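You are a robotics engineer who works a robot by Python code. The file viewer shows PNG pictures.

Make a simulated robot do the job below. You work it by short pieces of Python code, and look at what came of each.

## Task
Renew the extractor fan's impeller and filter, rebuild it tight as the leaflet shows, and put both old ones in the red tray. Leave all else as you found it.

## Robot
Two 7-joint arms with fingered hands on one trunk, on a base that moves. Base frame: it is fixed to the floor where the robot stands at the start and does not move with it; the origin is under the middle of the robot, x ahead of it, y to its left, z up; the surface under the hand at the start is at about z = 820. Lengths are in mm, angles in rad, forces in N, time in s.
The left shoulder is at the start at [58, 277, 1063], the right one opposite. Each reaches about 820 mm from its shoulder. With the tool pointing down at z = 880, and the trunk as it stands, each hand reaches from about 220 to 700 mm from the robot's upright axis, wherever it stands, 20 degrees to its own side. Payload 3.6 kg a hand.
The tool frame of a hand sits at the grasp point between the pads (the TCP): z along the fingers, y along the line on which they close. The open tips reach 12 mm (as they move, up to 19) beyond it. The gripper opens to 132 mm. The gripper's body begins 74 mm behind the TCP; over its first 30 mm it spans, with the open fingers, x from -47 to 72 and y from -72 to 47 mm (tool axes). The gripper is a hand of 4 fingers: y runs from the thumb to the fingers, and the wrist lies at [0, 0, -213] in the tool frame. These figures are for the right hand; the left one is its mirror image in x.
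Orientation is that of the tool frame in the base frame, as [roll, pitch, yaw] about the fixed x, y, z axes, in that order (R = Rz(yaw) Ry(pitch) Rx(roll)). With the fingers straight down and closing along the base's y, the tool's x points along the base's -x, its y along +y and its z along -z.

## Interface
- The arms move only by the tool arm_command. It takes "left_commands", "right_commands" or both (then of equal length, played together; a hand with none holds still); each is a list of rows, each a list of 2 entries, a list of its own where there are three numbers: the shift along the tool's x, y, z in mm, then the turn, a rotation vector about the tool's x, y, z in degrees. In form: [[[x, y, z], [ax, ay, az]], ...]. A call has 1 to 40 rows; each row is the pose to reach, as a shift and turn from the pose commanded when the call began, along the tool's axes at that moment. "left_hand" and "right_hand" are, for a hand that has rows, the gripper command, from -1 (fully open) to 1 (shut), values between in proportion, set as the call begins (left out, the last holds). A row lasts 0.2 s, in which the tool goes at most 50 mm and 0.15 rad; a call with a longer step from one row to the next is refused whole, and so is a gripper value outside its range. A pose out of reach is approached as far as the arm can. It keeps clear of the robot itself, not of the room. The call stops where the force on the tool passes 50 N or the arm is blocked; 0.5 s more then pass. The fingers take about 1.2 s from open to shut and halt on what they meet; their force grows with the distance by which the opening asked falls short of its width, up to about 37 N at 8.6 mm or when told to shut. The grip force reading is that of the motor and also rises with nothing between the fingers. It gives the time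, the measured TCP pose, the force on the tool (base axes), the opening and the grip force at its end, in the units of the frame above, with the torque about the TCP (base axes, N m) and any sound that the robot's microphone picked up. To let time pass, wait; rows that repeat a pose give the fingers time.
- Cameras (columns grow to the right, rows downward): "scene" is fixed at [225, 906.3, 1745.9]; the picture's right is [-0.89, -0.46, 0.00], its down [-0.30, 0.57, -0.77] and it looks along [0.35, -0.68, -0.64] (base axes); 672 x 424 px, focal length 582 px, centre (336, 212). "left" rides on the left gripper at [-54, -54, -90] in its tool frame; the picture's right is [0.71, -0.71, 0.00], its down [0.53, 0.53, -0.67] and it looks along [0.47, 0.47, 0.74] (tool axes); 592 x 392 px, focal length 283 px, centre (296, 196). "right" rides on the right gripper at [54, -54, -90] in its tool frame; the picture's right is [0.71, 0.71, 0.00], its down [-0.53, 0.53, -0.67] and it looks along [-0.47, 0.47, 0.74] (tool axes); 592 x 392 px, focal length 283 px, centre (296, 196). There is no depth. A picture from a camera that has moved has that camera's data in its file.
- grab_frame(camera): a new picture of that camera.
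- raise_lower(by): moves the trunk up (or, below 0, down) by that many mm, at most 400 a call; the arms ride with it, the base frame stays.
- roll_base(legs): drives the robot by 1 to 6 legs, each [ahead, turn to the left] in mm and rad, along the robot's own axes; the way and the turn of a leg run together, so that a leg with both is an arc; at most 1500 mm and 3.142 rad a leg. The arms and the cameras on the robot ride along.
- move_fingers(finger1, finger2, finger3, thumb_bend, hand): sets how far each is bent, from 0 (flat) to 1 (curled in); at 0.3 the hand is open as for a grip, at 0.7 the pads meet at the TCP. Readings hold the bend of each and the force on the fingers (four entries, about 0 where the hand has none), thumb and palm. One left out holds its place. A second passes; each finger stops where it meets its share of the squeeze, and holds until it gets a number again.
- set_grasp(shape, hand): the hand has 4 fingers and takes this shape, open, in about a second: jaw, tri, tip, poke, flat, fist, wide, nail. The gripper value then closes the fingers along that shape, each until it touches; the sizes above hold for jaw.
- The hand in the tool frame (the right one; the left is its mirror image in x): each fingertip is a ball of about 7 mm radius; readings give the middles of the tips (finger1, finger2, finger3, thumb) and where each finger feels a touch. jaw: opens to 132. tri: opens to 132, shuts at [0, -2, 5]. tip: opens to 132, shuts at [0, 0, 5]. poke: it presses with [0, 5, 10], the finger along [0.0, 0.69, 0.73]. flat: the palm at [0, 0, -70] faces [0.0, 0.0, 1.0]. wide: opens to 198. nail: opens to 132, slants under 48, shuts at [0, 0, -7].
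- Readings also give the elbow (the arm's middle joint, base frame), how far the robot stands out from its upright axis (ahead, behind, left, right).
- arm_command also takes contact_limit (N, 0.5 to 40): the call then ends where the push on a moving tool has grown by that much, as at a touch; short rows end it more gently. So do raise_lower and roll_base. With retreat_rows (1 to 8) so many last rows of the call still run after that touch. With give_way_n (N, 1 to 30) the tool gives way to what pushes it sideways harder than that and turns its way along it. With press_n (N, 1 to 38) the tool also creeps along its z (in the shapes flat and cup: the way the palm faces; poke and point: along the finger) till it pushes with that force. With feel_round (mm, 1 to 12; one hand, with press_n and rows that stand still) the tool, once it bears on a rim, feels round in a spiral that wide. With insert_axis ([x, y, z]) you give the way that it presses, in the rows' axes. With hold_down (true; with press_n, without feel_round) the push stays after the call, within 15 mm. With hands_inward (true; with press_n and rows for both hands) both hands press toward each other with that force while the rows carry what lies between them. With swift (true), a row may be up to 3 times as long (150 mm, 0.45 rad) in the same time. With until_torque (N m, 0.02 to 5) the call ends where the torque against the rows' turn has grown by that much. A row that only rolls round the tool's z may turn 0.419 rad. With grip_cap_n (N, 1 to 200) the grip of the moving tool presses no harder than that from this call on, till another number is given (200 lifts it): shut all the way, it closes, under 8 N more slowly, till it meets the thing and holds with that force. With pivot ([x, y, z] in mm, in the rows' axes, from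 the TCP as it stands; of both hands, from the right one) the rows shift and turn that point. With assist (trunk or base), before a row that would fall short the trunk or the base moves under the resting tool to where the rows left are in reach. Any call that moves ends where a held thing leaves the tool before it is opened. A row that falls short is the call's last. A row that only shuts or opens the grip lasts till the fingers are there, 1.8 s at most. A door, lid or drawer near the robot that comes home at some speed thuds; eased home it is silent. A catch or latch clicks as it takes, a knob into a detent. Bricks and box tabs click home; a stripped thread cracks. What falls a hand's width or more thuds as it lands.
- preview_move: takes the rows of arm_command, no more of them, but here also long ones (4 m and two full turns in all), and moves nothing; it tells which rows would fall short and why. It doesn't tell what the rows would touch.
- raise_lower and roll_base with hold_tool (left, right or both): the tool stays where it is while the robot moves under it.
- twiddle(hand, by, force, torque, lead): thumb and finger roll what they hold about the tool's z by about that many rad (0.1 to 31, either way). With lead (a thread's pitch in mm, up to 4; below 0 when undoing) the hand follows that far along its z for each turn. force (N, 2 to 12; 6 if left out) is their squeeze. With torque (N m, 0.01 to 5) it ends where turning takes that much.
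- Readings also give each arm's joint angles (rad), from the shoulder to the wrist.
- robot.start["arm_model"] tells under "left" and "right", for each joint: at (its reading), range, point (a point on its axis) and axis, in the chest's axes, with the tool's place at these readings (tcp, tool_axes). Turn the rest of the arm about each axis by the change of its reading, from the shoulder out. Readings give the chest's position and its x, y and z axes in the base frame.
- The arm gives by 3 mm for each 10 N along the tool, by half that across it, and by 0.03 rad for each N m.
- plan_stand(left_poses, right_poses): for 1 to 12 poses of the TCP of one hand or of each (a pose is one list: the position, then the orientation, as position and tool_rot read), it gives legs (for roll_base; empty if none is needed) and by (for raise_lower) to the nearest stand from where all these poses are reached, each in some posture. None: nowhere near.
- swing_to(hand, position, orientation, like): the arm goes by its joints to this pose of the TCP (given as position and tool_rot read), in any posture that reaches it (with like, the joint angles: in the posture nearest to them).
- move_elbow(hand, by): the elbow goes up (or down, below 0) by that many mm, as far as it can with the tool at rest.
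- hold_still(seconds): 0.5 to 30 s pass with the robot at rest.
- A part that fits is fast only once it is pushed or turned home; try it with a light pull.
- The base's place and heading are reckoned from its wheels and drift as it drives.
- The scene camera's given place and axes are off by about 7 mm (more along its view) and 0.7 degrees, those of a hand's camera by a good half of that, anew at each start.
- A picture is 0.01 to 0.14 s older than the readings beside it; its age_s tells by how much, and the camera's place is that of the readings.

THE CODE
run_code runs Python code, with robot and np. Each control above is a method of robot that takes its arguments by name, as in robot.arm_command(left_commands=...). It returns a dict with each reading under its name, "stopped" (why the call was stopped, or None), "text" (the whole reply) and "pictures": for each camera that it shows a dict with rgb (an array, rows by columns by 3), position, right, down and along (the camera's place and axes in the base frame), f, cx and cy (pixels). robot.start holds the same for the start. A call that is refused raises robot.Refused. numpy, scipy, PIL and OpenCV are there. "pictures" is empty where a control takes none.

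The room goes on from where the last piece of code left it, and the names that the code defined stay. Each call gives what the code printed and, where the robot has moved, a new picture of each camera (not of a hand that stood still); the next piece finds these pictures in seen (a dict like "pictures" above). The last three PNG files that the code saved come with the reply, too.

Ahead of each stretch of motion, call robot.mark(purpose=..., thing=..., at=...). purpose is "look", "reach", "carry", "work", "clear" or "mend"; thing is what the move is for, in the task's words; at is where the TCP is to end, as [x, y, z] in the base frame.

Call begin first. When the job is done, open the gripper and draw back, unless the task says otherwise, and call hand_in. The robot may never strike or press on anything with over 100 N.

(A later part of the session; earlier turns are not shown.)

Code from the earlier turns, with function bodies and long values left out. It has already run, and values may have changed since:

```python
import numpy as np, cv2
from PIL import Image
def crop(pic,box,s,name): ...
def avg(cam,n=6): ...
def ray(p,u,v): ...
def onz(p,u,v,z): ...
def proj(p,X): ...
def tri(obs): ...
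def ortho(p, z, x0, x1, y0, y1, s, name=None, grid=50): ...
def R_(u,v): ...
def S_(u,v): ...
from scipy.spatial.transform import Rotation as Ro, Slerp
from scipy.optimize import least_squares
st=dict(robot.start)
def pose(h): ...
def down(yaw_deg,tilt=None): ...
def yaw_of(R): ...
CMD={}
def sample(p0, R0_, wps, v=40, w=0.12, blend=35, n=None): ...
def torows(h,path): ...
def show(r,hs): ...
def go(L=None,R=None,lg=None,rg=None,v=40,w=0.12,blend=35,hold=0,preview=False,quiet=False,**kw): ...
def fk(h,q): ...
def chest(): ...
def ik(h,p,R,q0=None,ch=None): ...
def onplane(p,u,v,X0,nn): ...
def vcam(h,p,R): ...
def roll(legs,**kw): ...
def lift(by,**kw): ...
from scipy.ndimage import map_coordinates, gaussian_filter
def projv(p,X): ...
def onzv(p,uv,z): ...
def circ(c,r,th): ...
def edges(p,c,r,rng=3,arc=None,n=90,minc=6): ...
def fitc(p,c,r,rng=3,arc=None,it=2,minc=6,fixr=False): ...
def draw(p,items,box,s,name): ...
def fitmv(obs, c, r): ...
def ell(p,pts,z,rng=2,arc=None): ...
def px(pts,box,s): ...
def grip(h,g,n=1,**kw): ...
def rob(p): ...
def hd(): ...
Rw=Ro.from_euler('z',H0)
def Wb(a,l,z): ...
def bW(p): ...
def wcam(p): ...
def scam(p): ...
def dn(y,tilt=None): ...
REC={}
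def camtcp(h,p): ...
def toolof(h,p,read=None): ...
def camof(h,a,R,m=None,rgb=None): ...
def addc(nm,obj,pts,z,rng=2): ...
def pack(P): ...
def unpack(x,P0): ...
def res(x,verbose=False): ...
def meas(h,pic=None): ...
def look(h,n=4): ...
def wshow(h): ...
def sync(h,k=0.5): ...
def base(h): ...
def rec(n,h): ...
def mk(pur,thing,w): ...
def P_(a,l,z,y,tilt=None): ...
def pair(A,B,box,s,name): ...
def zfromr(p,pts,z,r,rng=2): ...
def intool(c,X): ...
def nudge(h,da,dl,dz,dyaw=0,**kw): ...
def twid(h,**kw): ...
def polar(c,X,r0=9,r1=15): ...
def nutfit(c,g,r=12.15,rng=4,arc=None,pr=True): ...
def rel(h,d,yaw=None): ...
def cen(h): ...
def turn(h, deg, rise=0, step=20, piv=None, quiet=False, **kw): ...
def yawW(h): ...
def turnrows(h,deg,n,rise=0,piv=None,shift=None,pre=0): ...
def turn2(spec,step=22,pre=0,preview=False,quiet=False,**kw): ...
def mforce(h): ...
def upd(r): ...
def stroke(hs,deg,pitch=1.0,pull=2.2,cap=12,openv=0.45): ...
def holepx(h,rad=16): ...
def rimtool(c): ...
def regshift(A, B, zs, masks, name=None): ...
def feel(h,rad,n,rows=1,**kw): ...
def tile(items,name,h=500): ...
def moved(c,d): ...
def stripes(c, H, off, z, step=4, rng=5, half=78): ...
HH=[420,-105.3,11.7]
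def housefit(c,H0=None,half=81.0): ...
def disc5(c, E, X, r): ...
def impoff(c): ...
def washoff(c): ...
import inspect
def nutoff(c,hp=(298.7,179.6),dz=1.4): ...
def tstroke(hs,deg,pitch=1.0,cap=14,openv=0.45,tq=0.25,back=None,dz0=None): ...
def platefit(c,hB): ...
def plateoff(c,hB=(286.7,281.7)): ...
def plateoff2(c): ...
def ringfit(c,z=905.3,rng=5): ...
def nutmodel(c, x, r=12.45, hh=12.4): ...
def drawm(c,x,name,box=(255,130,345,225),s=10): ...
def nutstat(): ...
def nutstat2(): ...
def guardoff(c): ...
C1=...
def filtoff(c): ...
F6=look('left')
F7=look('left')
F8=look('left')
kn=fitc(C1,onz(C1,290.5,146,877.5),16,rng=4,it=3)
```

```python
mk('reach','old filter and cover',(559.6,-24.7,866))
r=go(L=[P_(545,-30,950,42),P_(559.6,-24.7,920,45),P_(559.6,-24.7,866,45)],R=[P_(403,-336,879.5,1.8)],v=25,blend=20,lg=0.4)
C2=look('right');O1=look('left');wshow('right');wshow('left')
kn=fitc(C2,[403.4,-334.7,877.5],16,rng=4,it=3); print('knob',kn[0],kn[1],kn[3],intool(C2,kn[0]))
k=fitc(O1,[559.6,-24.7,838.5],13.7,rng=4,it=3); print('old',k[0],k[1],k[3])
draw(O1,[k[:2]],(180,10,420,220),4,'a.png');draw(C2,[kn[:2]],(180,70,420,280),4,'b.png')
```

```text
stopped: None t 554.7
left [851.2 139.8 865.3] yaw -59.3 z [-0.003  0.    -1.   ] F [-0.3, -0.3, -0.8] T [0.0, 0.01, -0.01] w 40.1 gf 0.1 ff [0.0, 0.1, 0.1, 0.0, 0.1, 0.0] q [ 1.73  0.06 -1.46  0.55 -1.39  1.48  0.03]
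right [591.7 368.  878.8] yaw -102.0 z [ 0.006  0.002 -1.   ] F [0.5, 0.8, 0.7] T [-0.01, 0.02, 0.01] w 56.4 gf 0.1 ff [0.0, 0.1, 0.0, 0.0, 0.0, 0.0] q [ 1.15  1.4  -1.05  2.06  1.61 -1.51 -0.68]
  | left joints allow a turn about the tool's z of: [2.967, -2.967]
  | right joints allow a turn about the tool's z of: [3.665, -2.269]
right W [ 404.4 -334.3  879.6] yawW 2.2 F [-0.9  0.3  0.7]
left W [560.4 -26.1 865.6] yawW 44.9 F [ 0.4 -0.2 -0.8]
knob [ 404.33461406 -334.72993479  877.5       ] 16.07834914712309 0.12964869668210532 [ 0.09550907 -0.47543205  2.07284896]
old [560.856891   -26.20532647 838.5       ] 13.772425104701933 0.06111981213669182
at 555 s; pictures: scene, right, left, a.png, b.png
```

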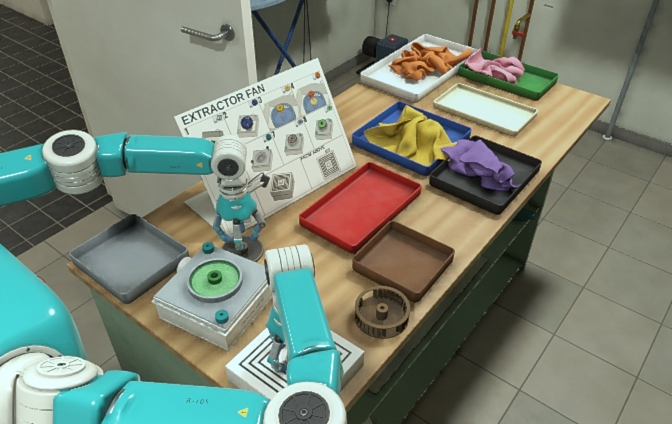

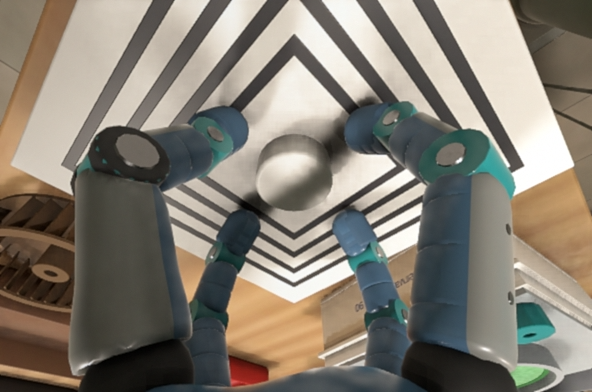

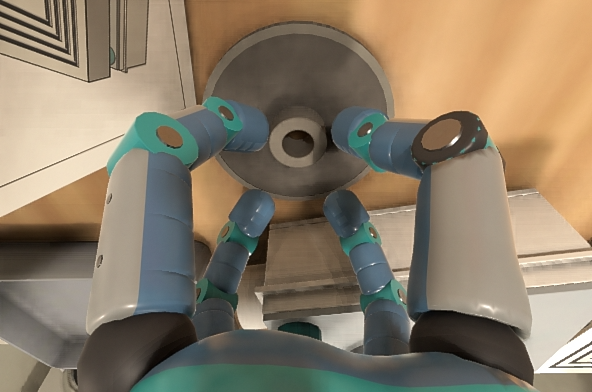

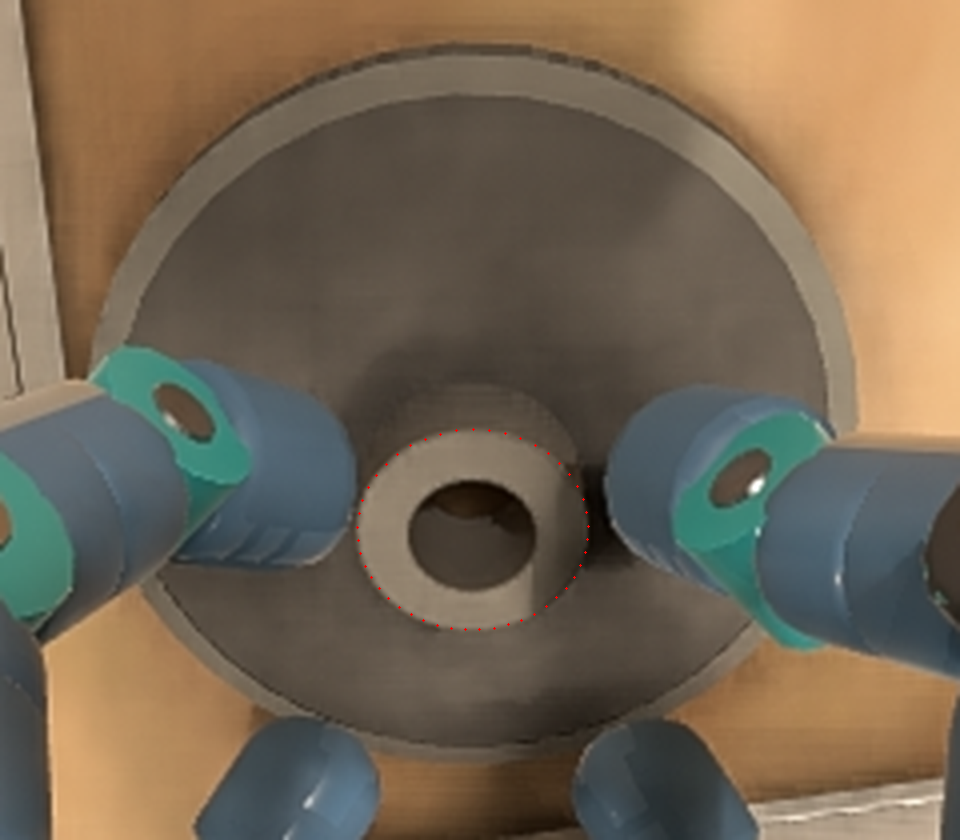

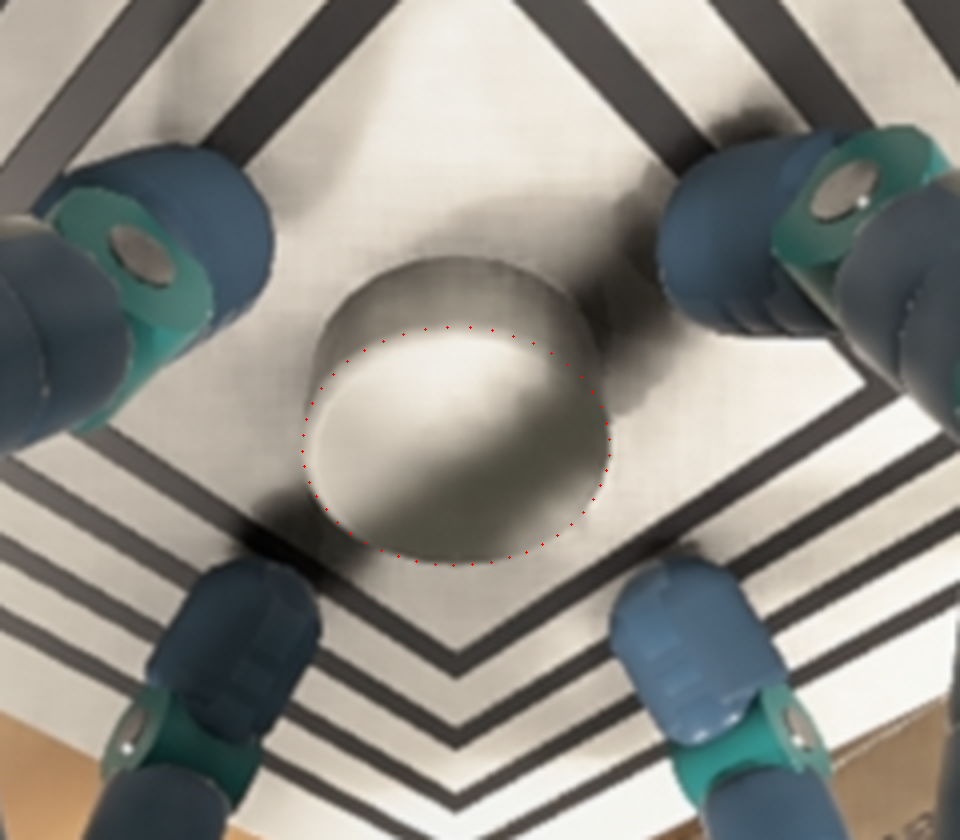

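```python
r=go(L=[rel('left',[0.3,0,-25.5])],R=[rel('right',[0,-0.3,-0.5])],v=12,contact_limit=6)
wshow('left')
if r.get('stopped') is None:
    grip('right',1,grip_cap_n=25)
    grip('left',1,grip_cap_n=10)
    mk('carry','cover',(420.3,-104.8,968))
    a=dict(L=[rel('left',[0,0,110]),P_(450,50,960,25),P_(385,125,965,10)],R=[rel('right',[0,0,116]),P_(407,-290,997,4)],v=28,blend=25)
    t=go(**a,preview=True)
    if t.startswith('every'):
        r=go(**a); C3=look('right'); wshow('right'); wshow('left')
```

```text
stopped: None t 556.3
left [852.4 139.8 840.1] yaw -59.3 z [-0.003  0.    -1.   ] F [-0.7, 0.6, -0.2] T [-0.01, -0.01, -0.02] w 40.1 gf 0.0 ff [0.1, 0.0, 0.0, 0.0, 0.1, 0.0] q [ 1.69  0.02 -1.47  0.51 -1.4   1.44  0.01]
right [591.5 367.6 875.9] yaw -102.0 z [ 0.006  0.002 -1.   ] F [0.6, 0.9, 0.2] T [0.0, -0.01, -0.01] w 56.4 gf 0.0 ff [0.0, 0.0, 0.0, 0.0, 0.0, 0.0] q [ 1.15  1.4  -1.05  2.06  1.61 -1.5  -0.68]
  | left joints allow a turn about the tool's z of: [2.967, -2.967]
  | right joints allow a turn about the tool's z of: [3.665, -2.269]
left W [560.4 -25.2 840.2] yawW 44.9 F [-0.4 -0.8 -0.2]
stopped: None t 558.0
right [590.8 368.8 877.7] yaw -102.0 z [ 0.006  0.003 -1.   ] F [-0.1, 0.5, 0.2] T [0.02, 0.0, 0.01] w 30.1 gf 25.1 ff [11.5, 11.1, 10.6, 0.0, 11.2, 0.0] q [ 1.15  1.4  -1.05  2.06  1.61 -1.5  -0.68]
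  | right joints allow a turn about the tool's z of: [3.665, -2.269]
[[20.9, 0.1, 5.2], [-0.3, 17.0, 3.9], [-17.3, 0.0, 4.3], [0.0, -22.0, 4.2]]
stopped: None t 559.3
left [852.6 139.6 840.4] yaw -59.4 z [-0.002  0.001 -1.   ] F [0.0, 0.6, -0.1] T [-0.02, 0.02, 0.02] w 22.5 gf 7.3 ff [3.8, 5.1, 4.7, 0.1, 5.5, 0.1] q [ 1.69  0.02 -1.47  0.51 -1.4   1.44  0.01]
  | left joints allow a turn about the tool's z of: [2.967, -2.967]
[[-18.3, 0.3, 4.7], [-0.1, 17.5, 5.0], [18.2, 0.9, 4.7], [-0.5, -16.3, 4.4]]
every row is in reach
left fingertips at the last pose, as now bent (base frame): [[1039.0, 255.0, 959.0], [1058.0, 272.0, 959.0], [1041.0, 291.0, 959.0], [1023.0, 275.0, 959.0]]
right fingertips at the last pose, as now bent (base frame): [[639.0, 373.0, 992.0], [651.0, 350.0, 992.0], [632.0, 336.0, 992.0], [614.0, 356.0, 992.0]]
stopped: None t 562.6
left [1040.4  274.4  965.5] yaw -94.2 z [-0.006  0.001 -1.   ] F [-0.5, 0.4, -0.4] T [0.0, 0.03, -0.04] w 20.2 gf 7.2 ff [5.7, 6.5, 6.7, 0.0, 7.4, 0.1] q [ 1.73  0.9  -1.29  2.   -1.31  1.53  0.06]
right [635.8 352.1 995.5] yaw -100.2 z [ 0.007  0.005 -1.   ] F [0.2, 0.1, -1.3] T [0.01, -0.02, 0.01] w 30.7 gf 24.6 ff [22.2, 20.1, 21.1, 0.1, 22.1, 0.1] q [ 1.43  1.31 -0.97  1.99  1.83 -1.75 -0.59]
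  | left joints allow a turn about the tool's z of: [3.142, -3.665]
  | right joints allow a turn about the tool's z of: [3.665, -2.443]
right W [ 408.7 -287.5  996.7] yawW 4.0 F [-0.1  0.2 -1.3]
left W [383.8 123.7 964.9] yawW 10.1 F [-0.3 -0.6 -0.4]
at 563 s; pictures: scene, right, left
```

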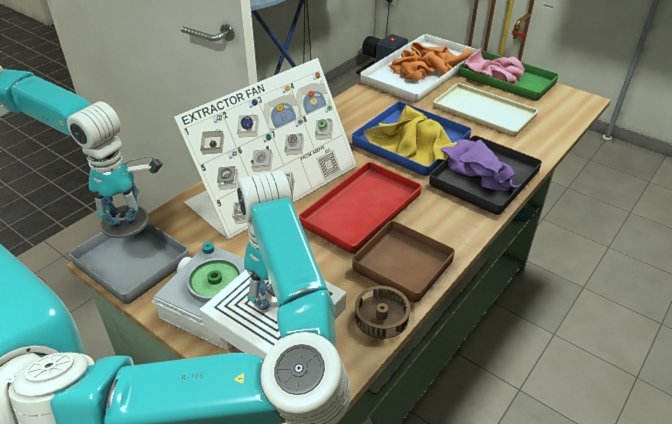

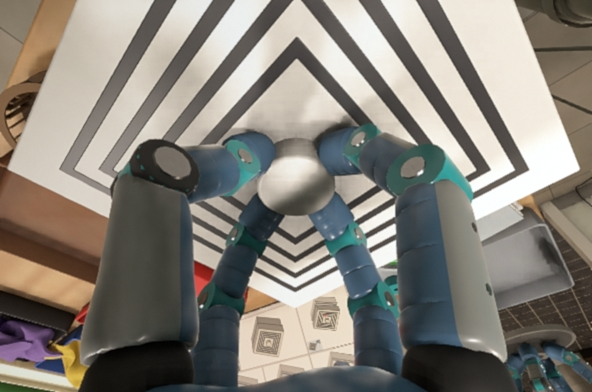

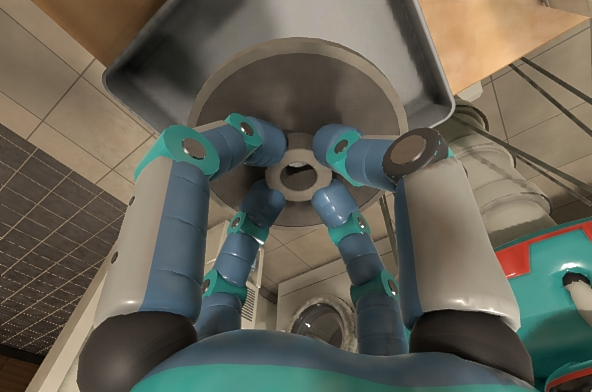

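```python
def cedges(c,x,hws,step=5,rng=1.6):
    Rc=Ro.from_euler('xyz',x[3:6],degrees=True); im=gaussian_filter(c['rgb'].astype(float).mean(-1),.6); out=[]
    for j,(hw,sg) in enumerate(hws):
        for k in range(4):
            Rk=Rc*Ro.from_euler('z',90*k,degrees=True)
            for t in np.arange(-hw+4,hw-3.9,step):
                s=np.arange(-rng,rng+.01,.05); X=Rk.apply(np.stack([hw+s,np.full_like(s,t),0*s],-1))+x[:3]
                if ((X-c['position'])@c['along']).min()<10: continue
                U=projv(c,X)
                if U.min()<2 or U[:,0].max()>590 or U[:,1].max()>390: continue
                pr=map_coordinates(im,[U[:,1]-.5,U[:,0]-.5],order=1); g=sg*gaussian_filter(pr,2,order=1,mode='nearest'); i=g.argmax()
                if 2<i<len(s)-3 and sg*(pr[-1]-pr[0])>55 and max(pr[0],pr[-1])>165: out.append((j,k,*U[i]))
    return np.array(out)
def cres(c,x,hw,E):
    Rc=Ro.from_euler('xyz',x[3:6],degrees=True); n=Rc.apply([0,0,1]); o=c['position']
    D=c['along']+((E[:,2]-c['cx'])/c['f'])[:,None]*c['right']+((E[:,3]-c['cy'])/c['f'])[:,None]*c['down']
    X=o+D*(((x[:3]-o)@n)/(D@n))[:,None]; Lc=Rc.inv().apply(X-x[:3]); t=np.radians(90*E[:,1])
    return Lc[:,0]*np.cos(t)+Lc[:,1]*np.sin(t)-hw[E[:,0].astype(int)]
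print([k for k in C2 if k!='rgb'])
# profile on the resting cover
x0=np.array([404.3,-334.7,866,0,0,1.7]); s=np.arange(18,95,.25); Rk=Ro.from_euler('z',181.7,degrees=True)
U=projv(C1,Rk.apply(np.stack([s,0*s+8,0*s],-1))+[403.4,-334.7,866]); pr=map_coordinates(C1['rgb'].astype(float).mean(-1),[U[:,1]-.5,U[:,0]-.5],order=1)
g=np.gradient(gaussian_filter(pr,1)); print([(s[i],round(g[i])) for i in range(1,len(s)-1) if abs(g[i])>8 and abs(g[i])>=abs(g[i-1]) and abs(g[i])>abs(g[i+1])])
U=projv(C1,Rk.apply(np.stack([s,-s*.75,0*s],-1))+[403.4,-334.7,866]); pr=map_coordinates(C1['rgb'].astype(float).mean(-1),[U[:,1]-.5,U[:,0]-.5],order=1)
g=np.gradient(gaussian_filter(pr,1)); print([(s[i],round(g[i])) for i in range(1,len(s)-1) if abs(g[i])>8 and abs(g[i])>=abs(g[i-1]) and abs(g[i])>abs(g[i+1])])
```

```text
['position', 'right', 'down', 'along', 'f', 'cx', 'cy', 'tcp', 'R', 'h']
[(np.float64(32.75), -37), (np.float64(37.5), 36), (np.float64(45.0), -38), (np.float64(49.5), 38), (np.float64(57.0), -40), (np.float64(61.5), 41), (np.float64(69.0), -41), (np.float64(73.75), 40), (np.float64(75.25), -80)]
[(np.float64(22.25), -32), (np.float64(58.5), -11), (np.float64(61.5), 41), (np.float64(69.25), -41), (np.float64(73.75), 42), (np.float64(89.75), -19), (np.float64(92.25), -18)]
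at 563 s; pictures: none, as the robot has not moved
```

```python
HW=np.array([32.75,37.5,45,49.5,57,61.5,69.1,73.75]); SG=[-1,1]*4
def coverfit(c,x0,hw=None,free=False):
    hw=HW.copy() if hw is None else hw; x=np.array(x0,float)
    for rng in(2.2,2.0,1.4):
        E=cedges(c,x,list(zip(hw,SG)),rng=rng)
        if free:
            s=least_squares(lambda a:cres(c,np.r_[a[:2],x0[2],a[2:5]],a[5:],E),np.r_[x[:2],x[3:],hw],loss='cauchy',f_scale=.1); x=np.r_[s.x[:2],x0[2],s.x[2:5]]; hw=s.x[5:]
        else:
            s=least_squares(lambda a:cres(c,a,hw,E),x,loss='cauchy',f_scale=.1); x=s.x
    return x,hw,np.median(abs(s.fun)),E
x,hw,m,E=coverfit(C1,[403.4,-334.7,866,0,0,1.7],free=True); print(x.round(2),hw.round(2),m,len(E)); HW=hw
x,_,m,E=coverfit(C2,[404.3,-334.7,866,0,0,1.7]); print(x.round(2),m,len(E),C2['tcp'])
t=C3['tcp']; x3,_,m,E=coverfit(C3,[t[0]+.3,t[1],t[2]-12,0,0,3.6]); print(x3.round(2),m,len(E),t, intool(C3,x3[:3]), (C3['R'].as_euler('xyz',degrees=True)))
draw(C3,[E[:,2:]],(0,0,592,330),2.3,'a.png')
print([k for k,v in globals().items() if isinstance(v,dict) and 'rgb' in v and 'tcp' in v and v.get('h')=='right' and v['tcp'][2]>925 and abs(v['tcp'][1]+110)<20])
```

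```text
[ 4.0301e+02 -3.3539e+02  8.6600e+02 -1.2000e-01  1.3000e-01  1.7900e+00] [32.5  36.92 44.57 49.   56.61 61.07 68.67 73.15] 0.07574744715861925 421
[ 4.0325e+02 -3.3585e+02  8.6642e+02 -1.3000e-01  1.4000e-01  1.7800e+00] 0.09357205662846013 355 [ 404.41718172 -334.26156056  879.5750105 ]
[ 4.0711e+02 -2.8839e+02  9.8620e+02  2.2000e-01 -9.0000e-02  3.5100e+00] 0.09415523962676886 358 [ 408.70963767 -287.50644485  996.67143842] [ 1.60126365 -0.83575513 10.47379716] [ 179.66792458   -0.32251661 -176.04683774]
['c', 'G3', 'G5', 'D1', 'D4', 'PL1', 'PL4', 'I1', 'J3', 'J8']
at 563 s; pictures: a.png
```

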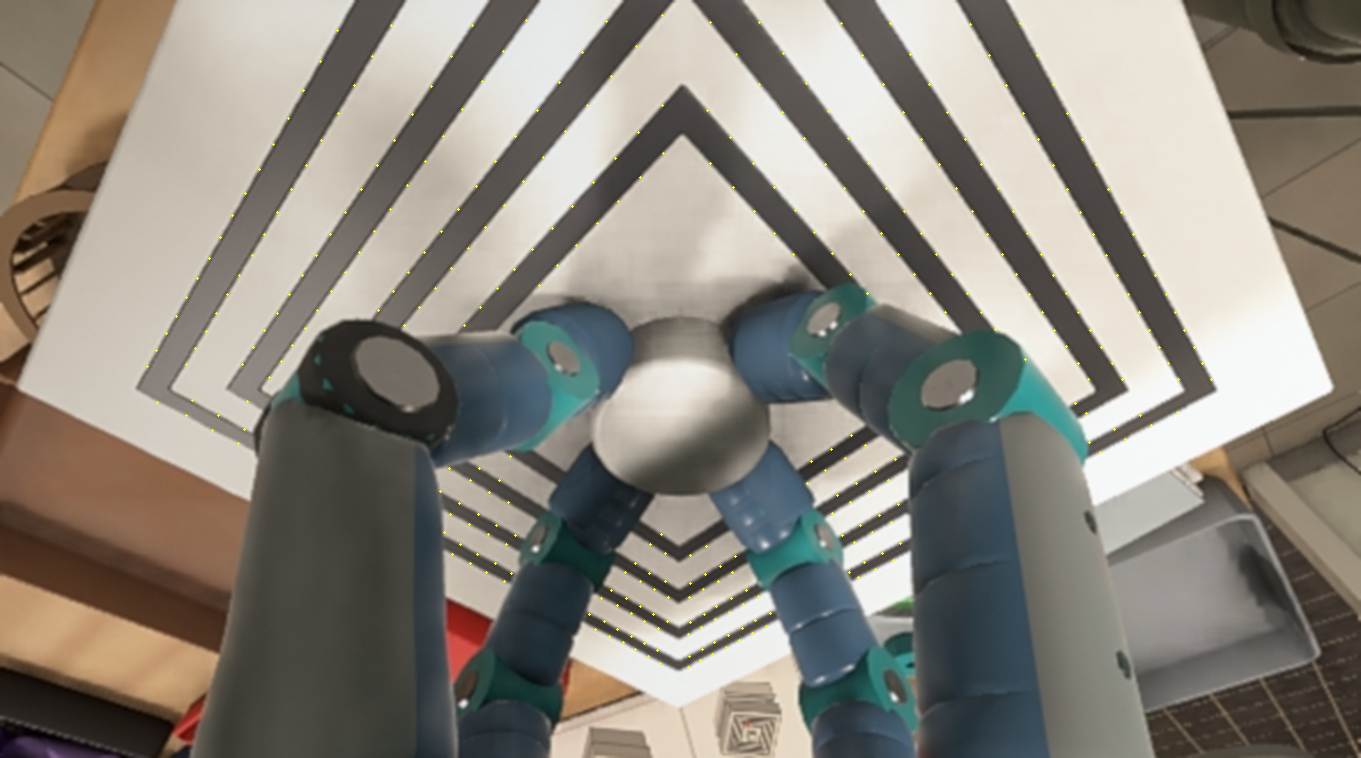

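```python
print(cen('right'),st['right_touch'])
ce=cen('right'); aw=np.array([-.7071,.7071,0]); lt=np.array([.7071,.7071,0])
tC=aw*(0.7*(ce@aw)+0.3*-1.72)+lt*0.54; print(tC)
off=(Rw.inv()*dn(12.1)).apply(tC); print(off)
tgt=np.array([420.5,-104.8])-off[:2]
r=go(R=[P_(tgt[0],tgt[1],997,12.1),P_(tgt[0],tgt[1],957,12.1)],v=24,blend=12)
C4=look('right'); wshow('right'); t=C4['tcp']
x4,_,m,E=coverfit(C4,[t[0]-1.4,t[1]-1.1,t[2]-10.5,0,0,11.6]); print(x4.round(2),m,'ctr',(t+C4['R'].apply(tC)).round(2))
S=avg('scene'); crop(S,(130,220,330,380),5,'a.png')
```

```text
[ 2.  -2.8  0. ] [[17.1, -0.7, 4.3], [0.3, 13.4, 3.8], [-13.0, -1.4, 3.7], [0.5, -17.1, 4.1]]
[ 2.42666538 -1.66299738  0.        ]
[-2.02415761e+00 -2.13472507e+00 -2.03658442e-16]
stopped: None t 565.3
right [813.2 293.6 955.8] yaw -92.0 z [ 0.005 -0.001 -1.   ] F [0.7, 0.0, -1.4] T [0.01, -0.02, 0.02] w 30.7 gf 24.9 ff [22.1, 20.3, 20.4, 0.0, 22.3, 0.0] q [ 1.59  0.76 -1.12  1.82  1.7  -1.7  -0.37]
  | right joints allow a turn about the tool's z of: [3.316, -2.618]
right W [ 421.6 -100.5  956.9] yawW 12.2 F [-0.2  0.7 -1.4]
[ 4.2027e+02 -1.0164e+02  9.4637e+02  1.7000e-01 -4.2000e-01  1.1750e+01] 0.098221419905542 ctr [ 419.59 -102.63  956.89]
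at 565 s; pictures: scene, right, a.png
```

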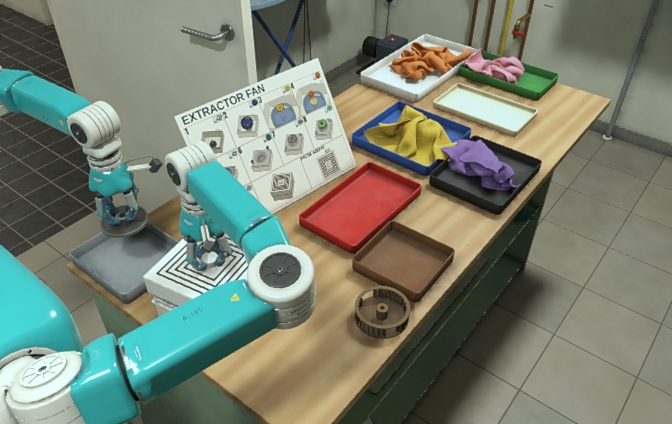

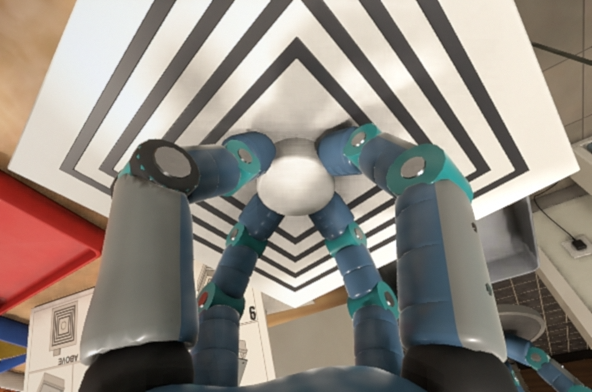

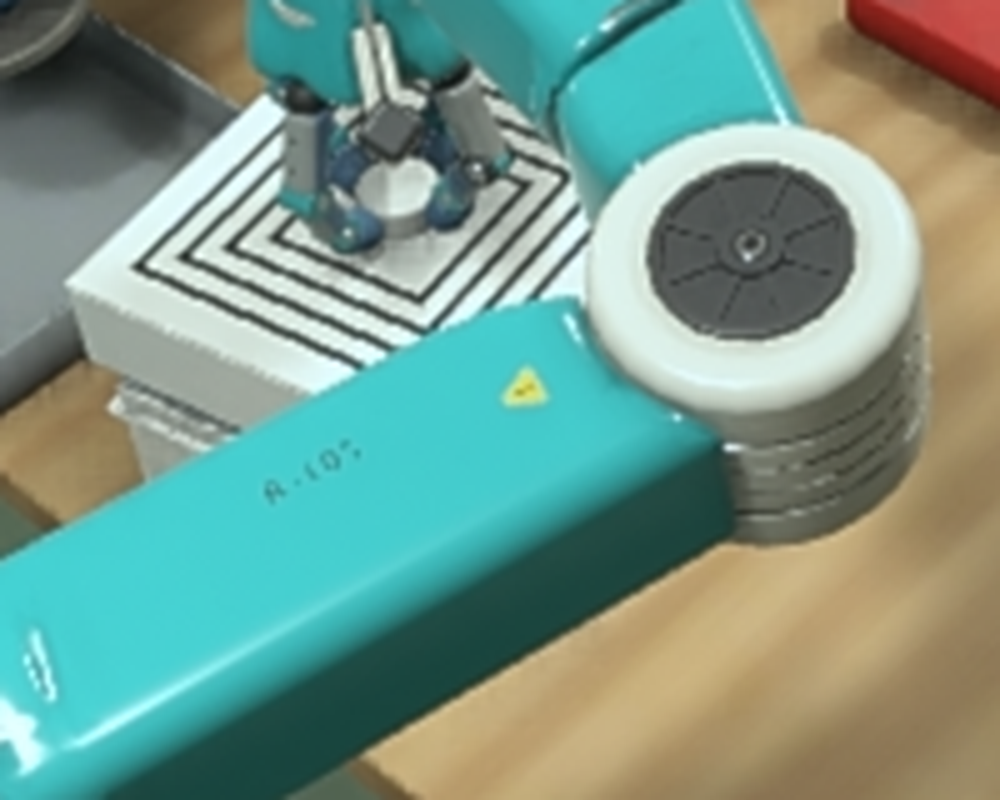

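```python
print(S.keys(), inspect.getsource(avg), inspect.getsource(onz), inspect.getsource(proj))
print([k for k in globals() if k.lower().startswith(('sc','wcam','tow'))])
crop(S,(135,265,185,320),18,'a.png')
```

```text
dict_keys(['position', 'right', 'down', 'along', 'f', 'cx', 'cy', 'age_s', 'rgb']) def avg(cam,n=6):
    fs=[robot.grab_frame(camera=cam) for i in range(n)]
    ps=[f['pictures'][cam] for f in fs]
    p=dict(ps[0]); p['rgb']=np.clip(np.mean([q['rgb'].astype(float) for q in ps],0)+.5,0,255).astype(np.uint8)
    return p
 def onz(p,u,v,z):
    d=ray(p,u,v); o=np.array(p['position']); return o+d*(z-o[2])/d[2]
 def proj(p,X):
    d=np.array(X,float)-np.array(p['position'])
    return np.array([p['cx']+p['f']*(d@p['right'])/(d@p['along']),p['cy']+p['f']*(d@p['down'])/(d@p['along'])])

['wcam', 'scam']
at 565 s; pictures: a.png
```

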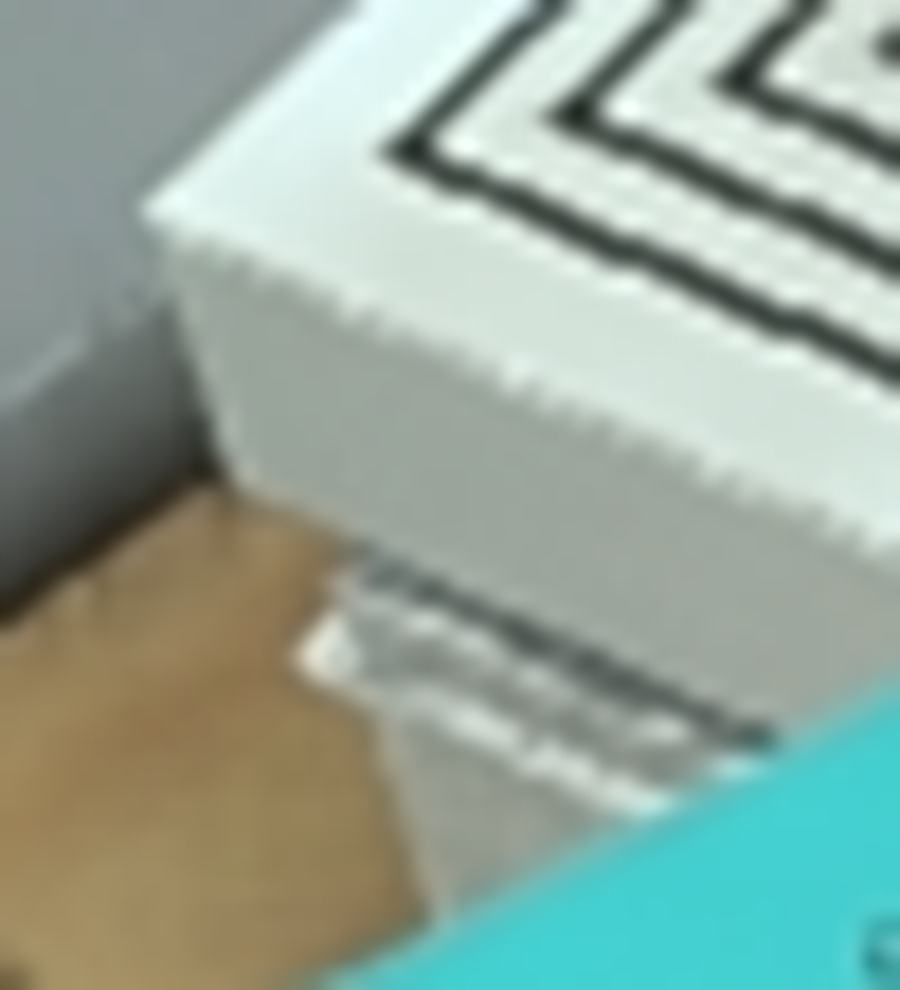

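```python
mk('carry','cover',(422,-102.8,934))
r=go(R=[rel('right',[0.5,-2.1,-4]),rel('right',[0.5,-2.1,-25])],v=5,blend=1,contact_limit=4)
print([l for l in r['text'].split('\n') if 'heard' in l or 'sound' in l])
C5=look('right'); wshow('right'); t=C5['tcp']
x5,_,m,E=coverfit(C5,[t[0]-1.4,t[1]-1.1,t[2]-10.5,0,0,11.6]); print(x5.round(2),m,'ctr',(t+C5['R'].apply(tC)).round(2))
S=avg('scene'); crop(S,(135,265,185,320),18,'a.png')
```

```text
stopped: stopped in row 7 (right hand): the force on the tool changed by as much as was asked; the commanded pose now lies on the row's line, as far along as the tool got t 567.2
right [812.1 292.  939.4] yaw -92.1 z [ 0.009  0.001 -1.   ] F [0.3, 1.6, -1.3] T [0.09, -0.05, 0.01] w 29.0 gf 25.2 ff [22.1, 17.2, 19.6, 0.1, 19.8, 0.0] q [ 1.56  0.76 -1.13  1.83  1.67 -1.68 -0.38]
  | right joints allow a turn about the tool's z of: [3.316, -2.618]
  | stopped in row 7 (right hand): the force on the tool changed by as much as was asked; the commanded pose now lies on the row's line, as far along as the tool got
[]
right W [ 423.6 -101.7  940.6] yawW 12.2 F [-1.6 -0.1 -1.3]
[ 421.83 -103.48  928.94   -1.95    1.56   11.44] 0.0952292838377744 ctr [ 421.53 -103.83  940.55]
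at 567 s; pictures: scene, right, a.png
```

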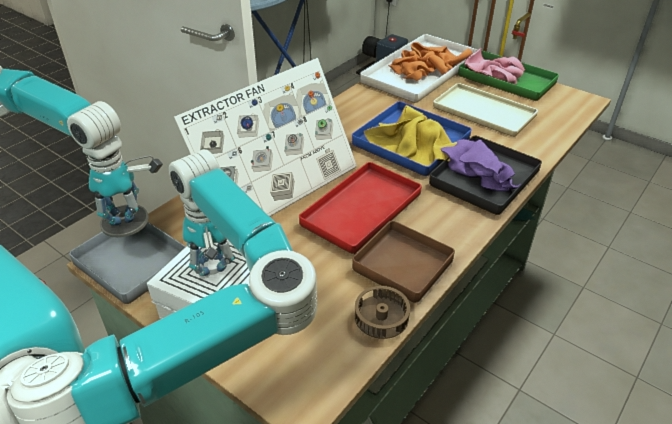

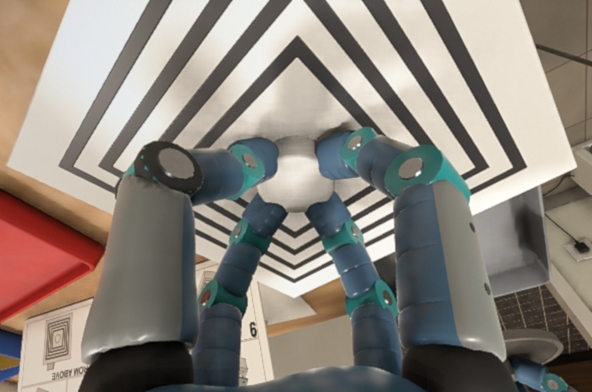

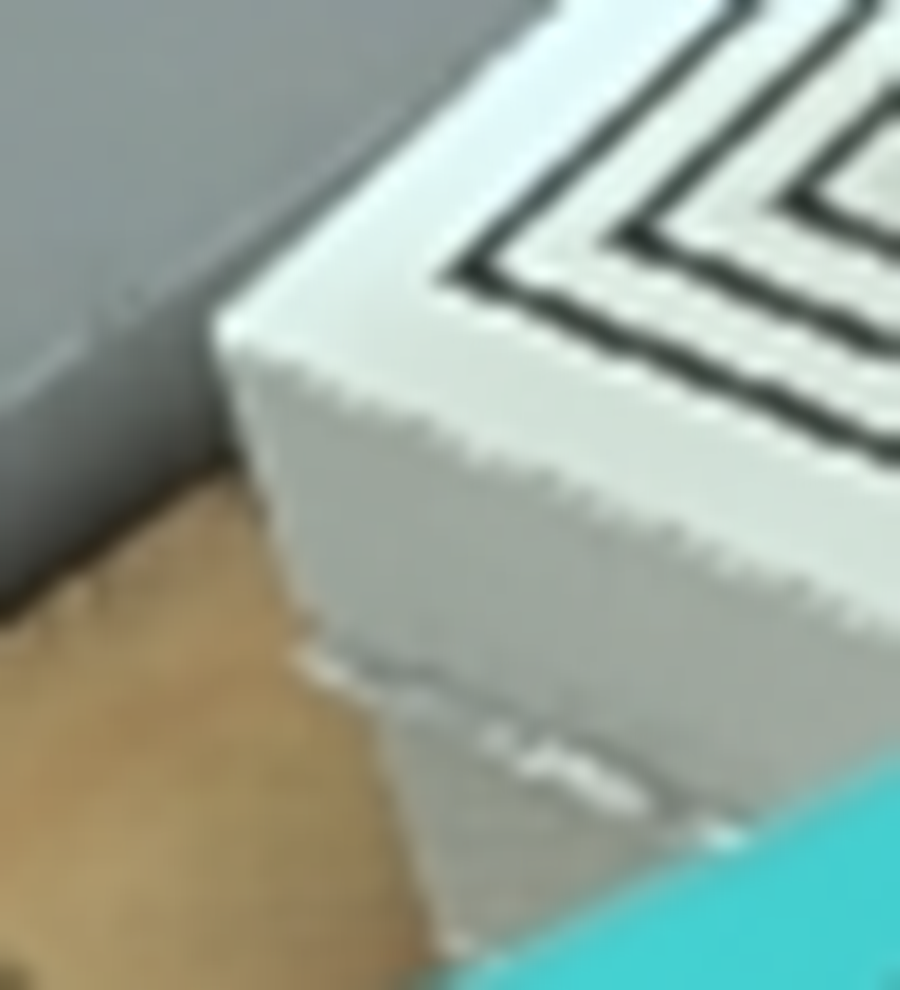

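```python
mk('mend','cover',(422,-103.5,934))
r=go(R=[rel('right',[-1.6,-1.8,0.8]),rel('right',[-1.6,-1.8,-8])],v=3,blend=0.5,contact_limit=7)
print([l for l in r['text'].split('\n') if not l.startswith(('left','right','chest','robot','stands','trunk'))])
C6=look('right'); wshow('right'); t=C6['tcp']
x6,_,m,E=coverfit(C6,[t[0]-1.6,t[1]-1.5,t[2]-11,-0.8,0.6,11.6]); print(x6.round(2),m,'ctr',(t+C6['R'].apply(tC)).round(2))
S=avg('scene'); crop(S,(135,265,185,320),18,'a.png')
```

```text
stopped: None t 568.9
right [812.  294.  934.3] yaw -92.0 z [ 0.016 -0.006 -1.   ] F [3.5, 0.5, 2.1] T [-0.11, -0.26, -0.02] w 29.0 gf 25.0 ff [18.3, 21.3, 20.8, 0.0, 19.8, 0.0] q [ 1.54  0.77 -1.13  1.85  1.66 -1.66 -0.38]
  | right joints allow a turn about the tool's z of: [3.316, -2.618]
  | heard: snap
['t: 568.9', 'heard: snap']
right W [ 421.5 -102.9  934.2] yawW 12.2 F [-1.3  3.3  2.1]
[ 4.1974e+02 -1.0447e+02  9.2249e+02 -1.3000e-01  2.0000e-01  1.1420e+01] 0.05755373441031253 ctr [ 419.44 -105.    934.21]
at 569 s; pictures: scene, right, a.png
```

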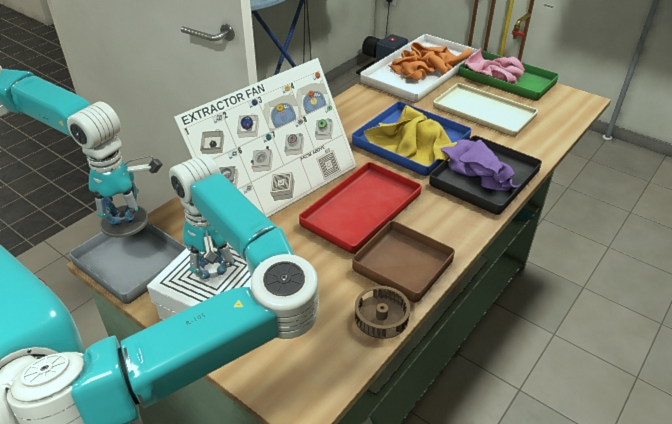

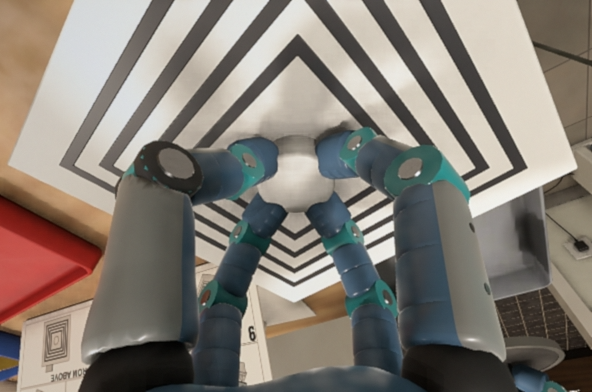

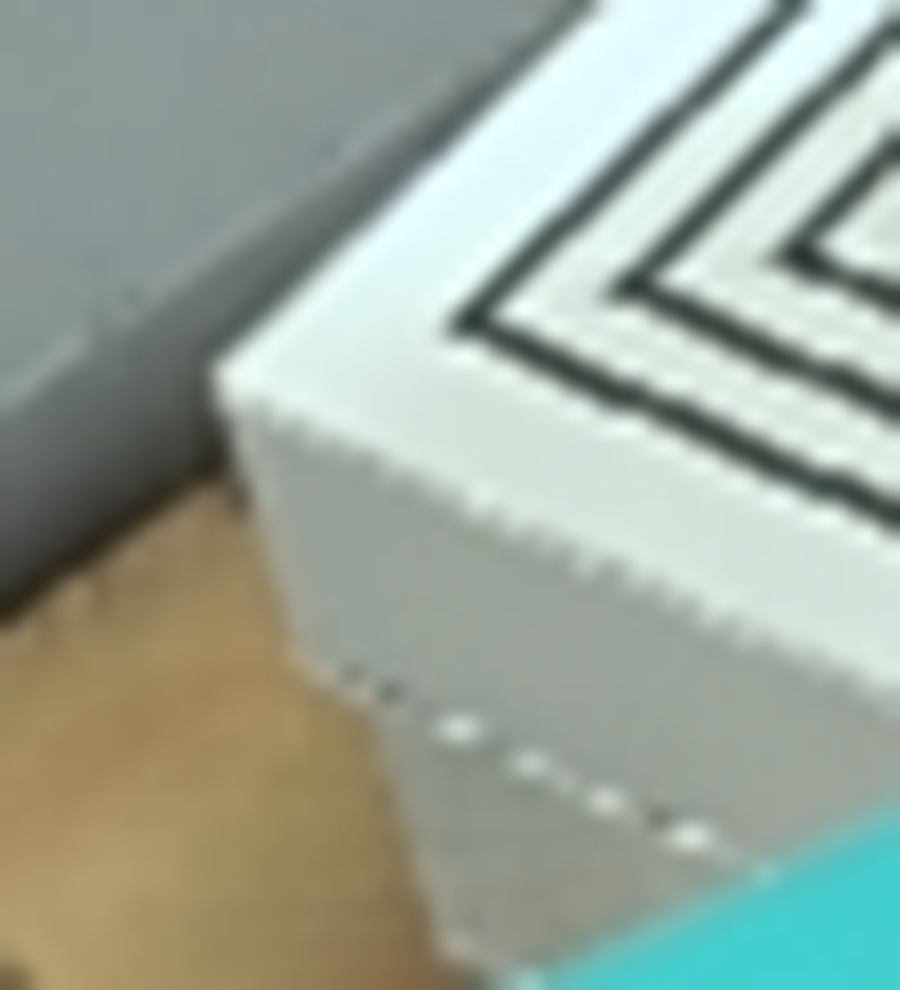

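```python
mk('work','cover',(421.4,-102.6,933))
r=nudge('right',-0.1,0.5,-4,v=3,contact_limit=12); print(mforce('right'))
sync('right',1) if CMD.get('right') is None else None
F=mforce('right')[2]
r=nudge('right',0,0,0.33*(F+5.5)+0.3,v=4,hold=2); print(mforce('right'))
C7=look('right'); wshow('right'); t=C7['tcp']
x7,_,m,E=coverfit(C7,[t[0]-1.6,t[1]-1.5,t[2]-12,0,0,11.5]); print(x7.round(2),m)
```

```text
stopped: None t 570.0
right [812.1 294.  934.2] yaw -91.9 z [ 0.015 -0.008 -1.   ] F [0.2, 0.0, 10.0] T [-0.04, -0.21, 0.0] w 29.0 gf 25.3 ff [19.5, 22.2, 21.8, 0.0, 20.2, 0.1] q [ 1.54  0.76 -1.13  1.85  1.66 -1.66 -0.38]
  | right joints allow a turn about the tool's z of: [3.316, -2.618]
[-0.04913262  0.19387106 10.        ]
stopped: None t 571.5
right [812.1 294.  934.3] yaw -92.0 z [ 0.013 -0.004 -1.   ] F [2.4, -0.6, -0.7] T [-0.11, -0.22, 0.01] w 29.0 gf 24.6 ff [17.9, 21.2, 20.6, 0.1, 19.8, 0.0] q [ 1.54  0.76 -1.13  1.85  1.66 -1.67 -0.38]
  | right joints allow a turn about the tool's z of: [3.316, -2.618]
[-0.57797308  2.48413911 -0.59      ]
right W [ 421.6 -102.7  934.8] yawW 12.3 F [-0.   2.5 -0.7]
[ 4.1981e+02 -1.0438e+02  9.2299e+02 -1.8000e-01  1.5000e-01  1.1490e+01] 0.0967786444354033
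at 571 s; pictures: scene
```

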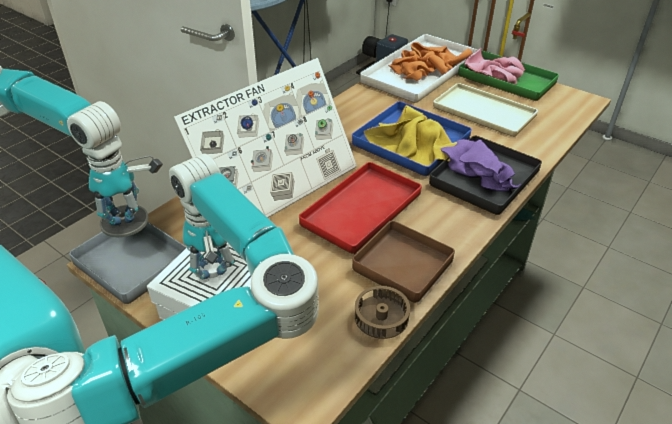

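```python
r=nudge('right',0,0.3,2.4,v=4,hold=2); print(mforce('right'))
C8=look('right'); wshow('right'); t=C8['tcp']
x8,_,m,E=coverfit(C8,[t[0]-1.6,t[1]-1.5,t[2]-12,0,0,11.5]); print(x8.round(2),m)
S=avg('scene'); crop(S,(135,265,185,320),18,'a.png')
```

```text
stopped: None t 573.0
right [812.1 293.9 934.4] yaw -91.9 z [ 0.012 -0.002 -1.   ] F [3.0, 0.3, -5.7] T [-0.11, -0.27, 0.01] w 28.7 gf 25.1 ff [17.6, 20.4, 20.1, 0.1, 19.6, 0.1] q [ 1.54  0.76 -1.13  1.85  1.66 -1.67 -0.37]
  | right joints allow a turn about the tool's z of: [3.316, -2.618]
[-0.33981951  3.09124938 -5.85      ]
right W [ 421.6 -102.7  934.9] yawW 12.3 F [-1.   2.8 -5.7]
[ 4.1986e+02 -1.0436e+02  9.2297e+02 -2.0000e-01  1.3000e-01  1.1530e+01] 0.08400125576743278
at 573 s; pictures: scene, a.png
```

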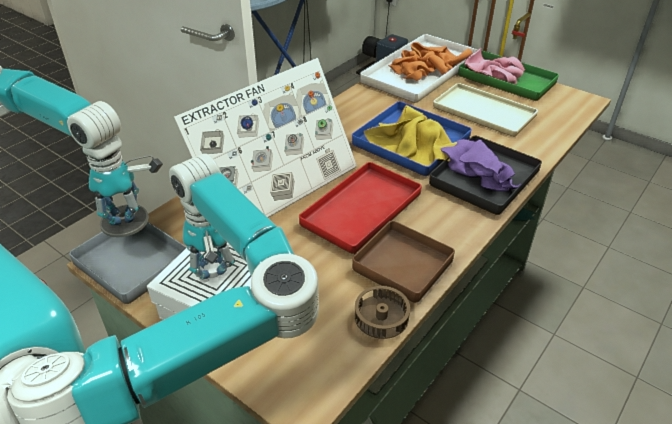

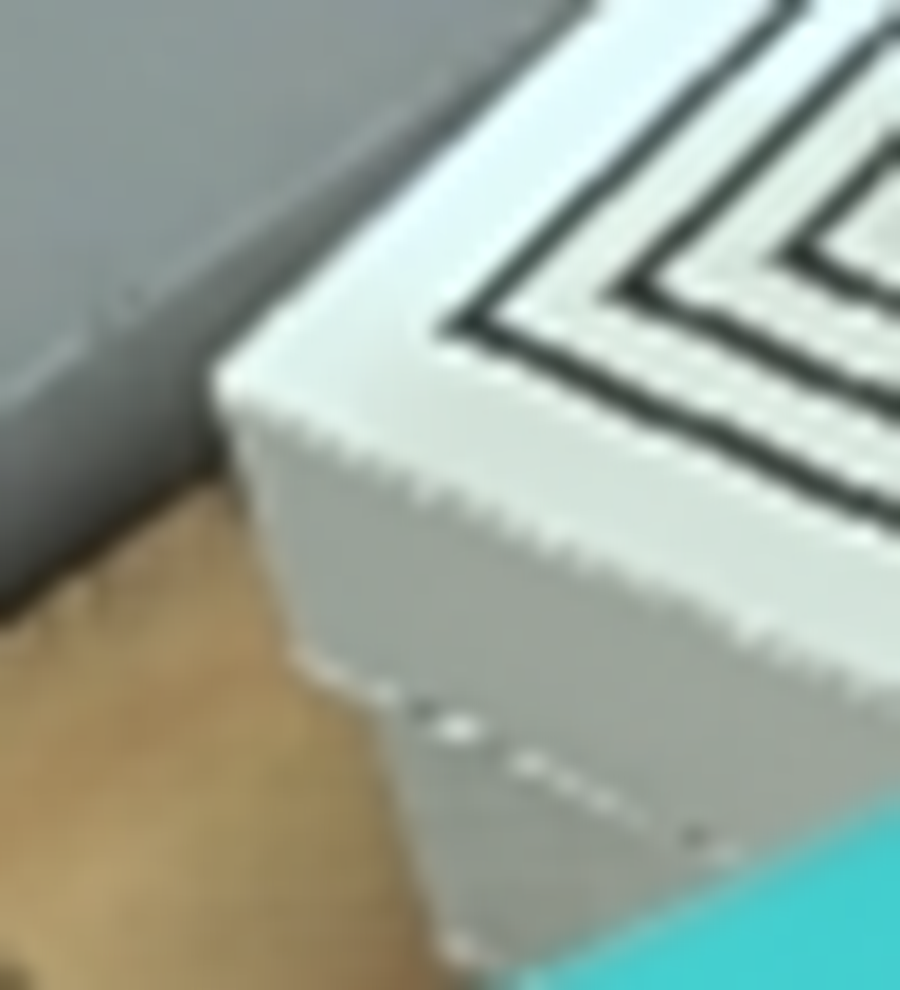

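```python
mk('clear','cover',(421.6,-102.7,985))
r=go(R=[rel('right',[0,0.3,-1.5])],v=5,rg=0.15,hold=3)
sync('right',1)
print(REC['oldimp'])
mk('reach','old impeller',(610.2,-379.5,885))
a=dict(R=[rel('right',[0,0,45]),P_(600,-365,965,40),P_(610.2,-379.5,930,42),P_(610.2,-379.5,885,42)],v=32,blend=25)
t=go(**a,preview=True)
if t.startswith('every'):
    r=go(**a,rg=-0.88); I5=look('right'); wshow('right')
    g=fitc(I5,[610.2,-379.5,856],54.7,rng=6,it=4); print(g[0],g[1],g[3]); draw(I5,[g[:2]],(100,0,500,280),3,'a.png')
    S=avg('scene'); crop(S,(130,220,330,380),5,'b.png')
```

```text
stopped: None t 575.5
right [811.4 293.4 934.5] yaw -92.1 z [ 0.007  0.001 -1.   ] F [0.2, -0.5, 0.2] T [0.02, 0.0, -0.03] w 57.0 gf 0.2 ff [0.0, 0.0, 0.0, 0.2, 0.0, 0.1] q [ 1.55  0.76 -1.13  1.84  1.66 -1.68 -0.38]
  | right joints allow a turn about the tool's z of: [3.316, -2.618]
(array([ 609.43143892, -380.01880805,  847.52838612]), np.float64(42.0521149321315), 'right')
every row is in reach
right fingertips at the last pose, as now bent (base frame): [[481.0, 210.0, 879.0], [528.0, 195.0, 879.0], [514.0, 148.0, 879.0], [467.0, 162.0, 879.0]]
stopped: None t 579.2
right [496.1 180.  881.9] yaw -62.0 z [-0.001 -0.004 -1.   ] F [0.1, -0.1, 0.0] T [0.01, -0.03, -0.03] w 123.7 gf 0.0 ff [0.0, 0.0, 0.0, 0.0, 0.1, 0.1] q [ 1.38  0.89 -1.11  0.9   1.5  -1.61 -2.02]
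  | right joints allow a turn about the tool's z of: [5.061, -0.873]
right W [ 609.8 -380.7  882.9] yawW 42.1 F [0.1 0.1 0. ]
[ 609.8395254 -380.4464557  856.       ] 54.52265204276729 0.09149045693503055
at 579 s; pictures: scene, right, a.png, b.png
```

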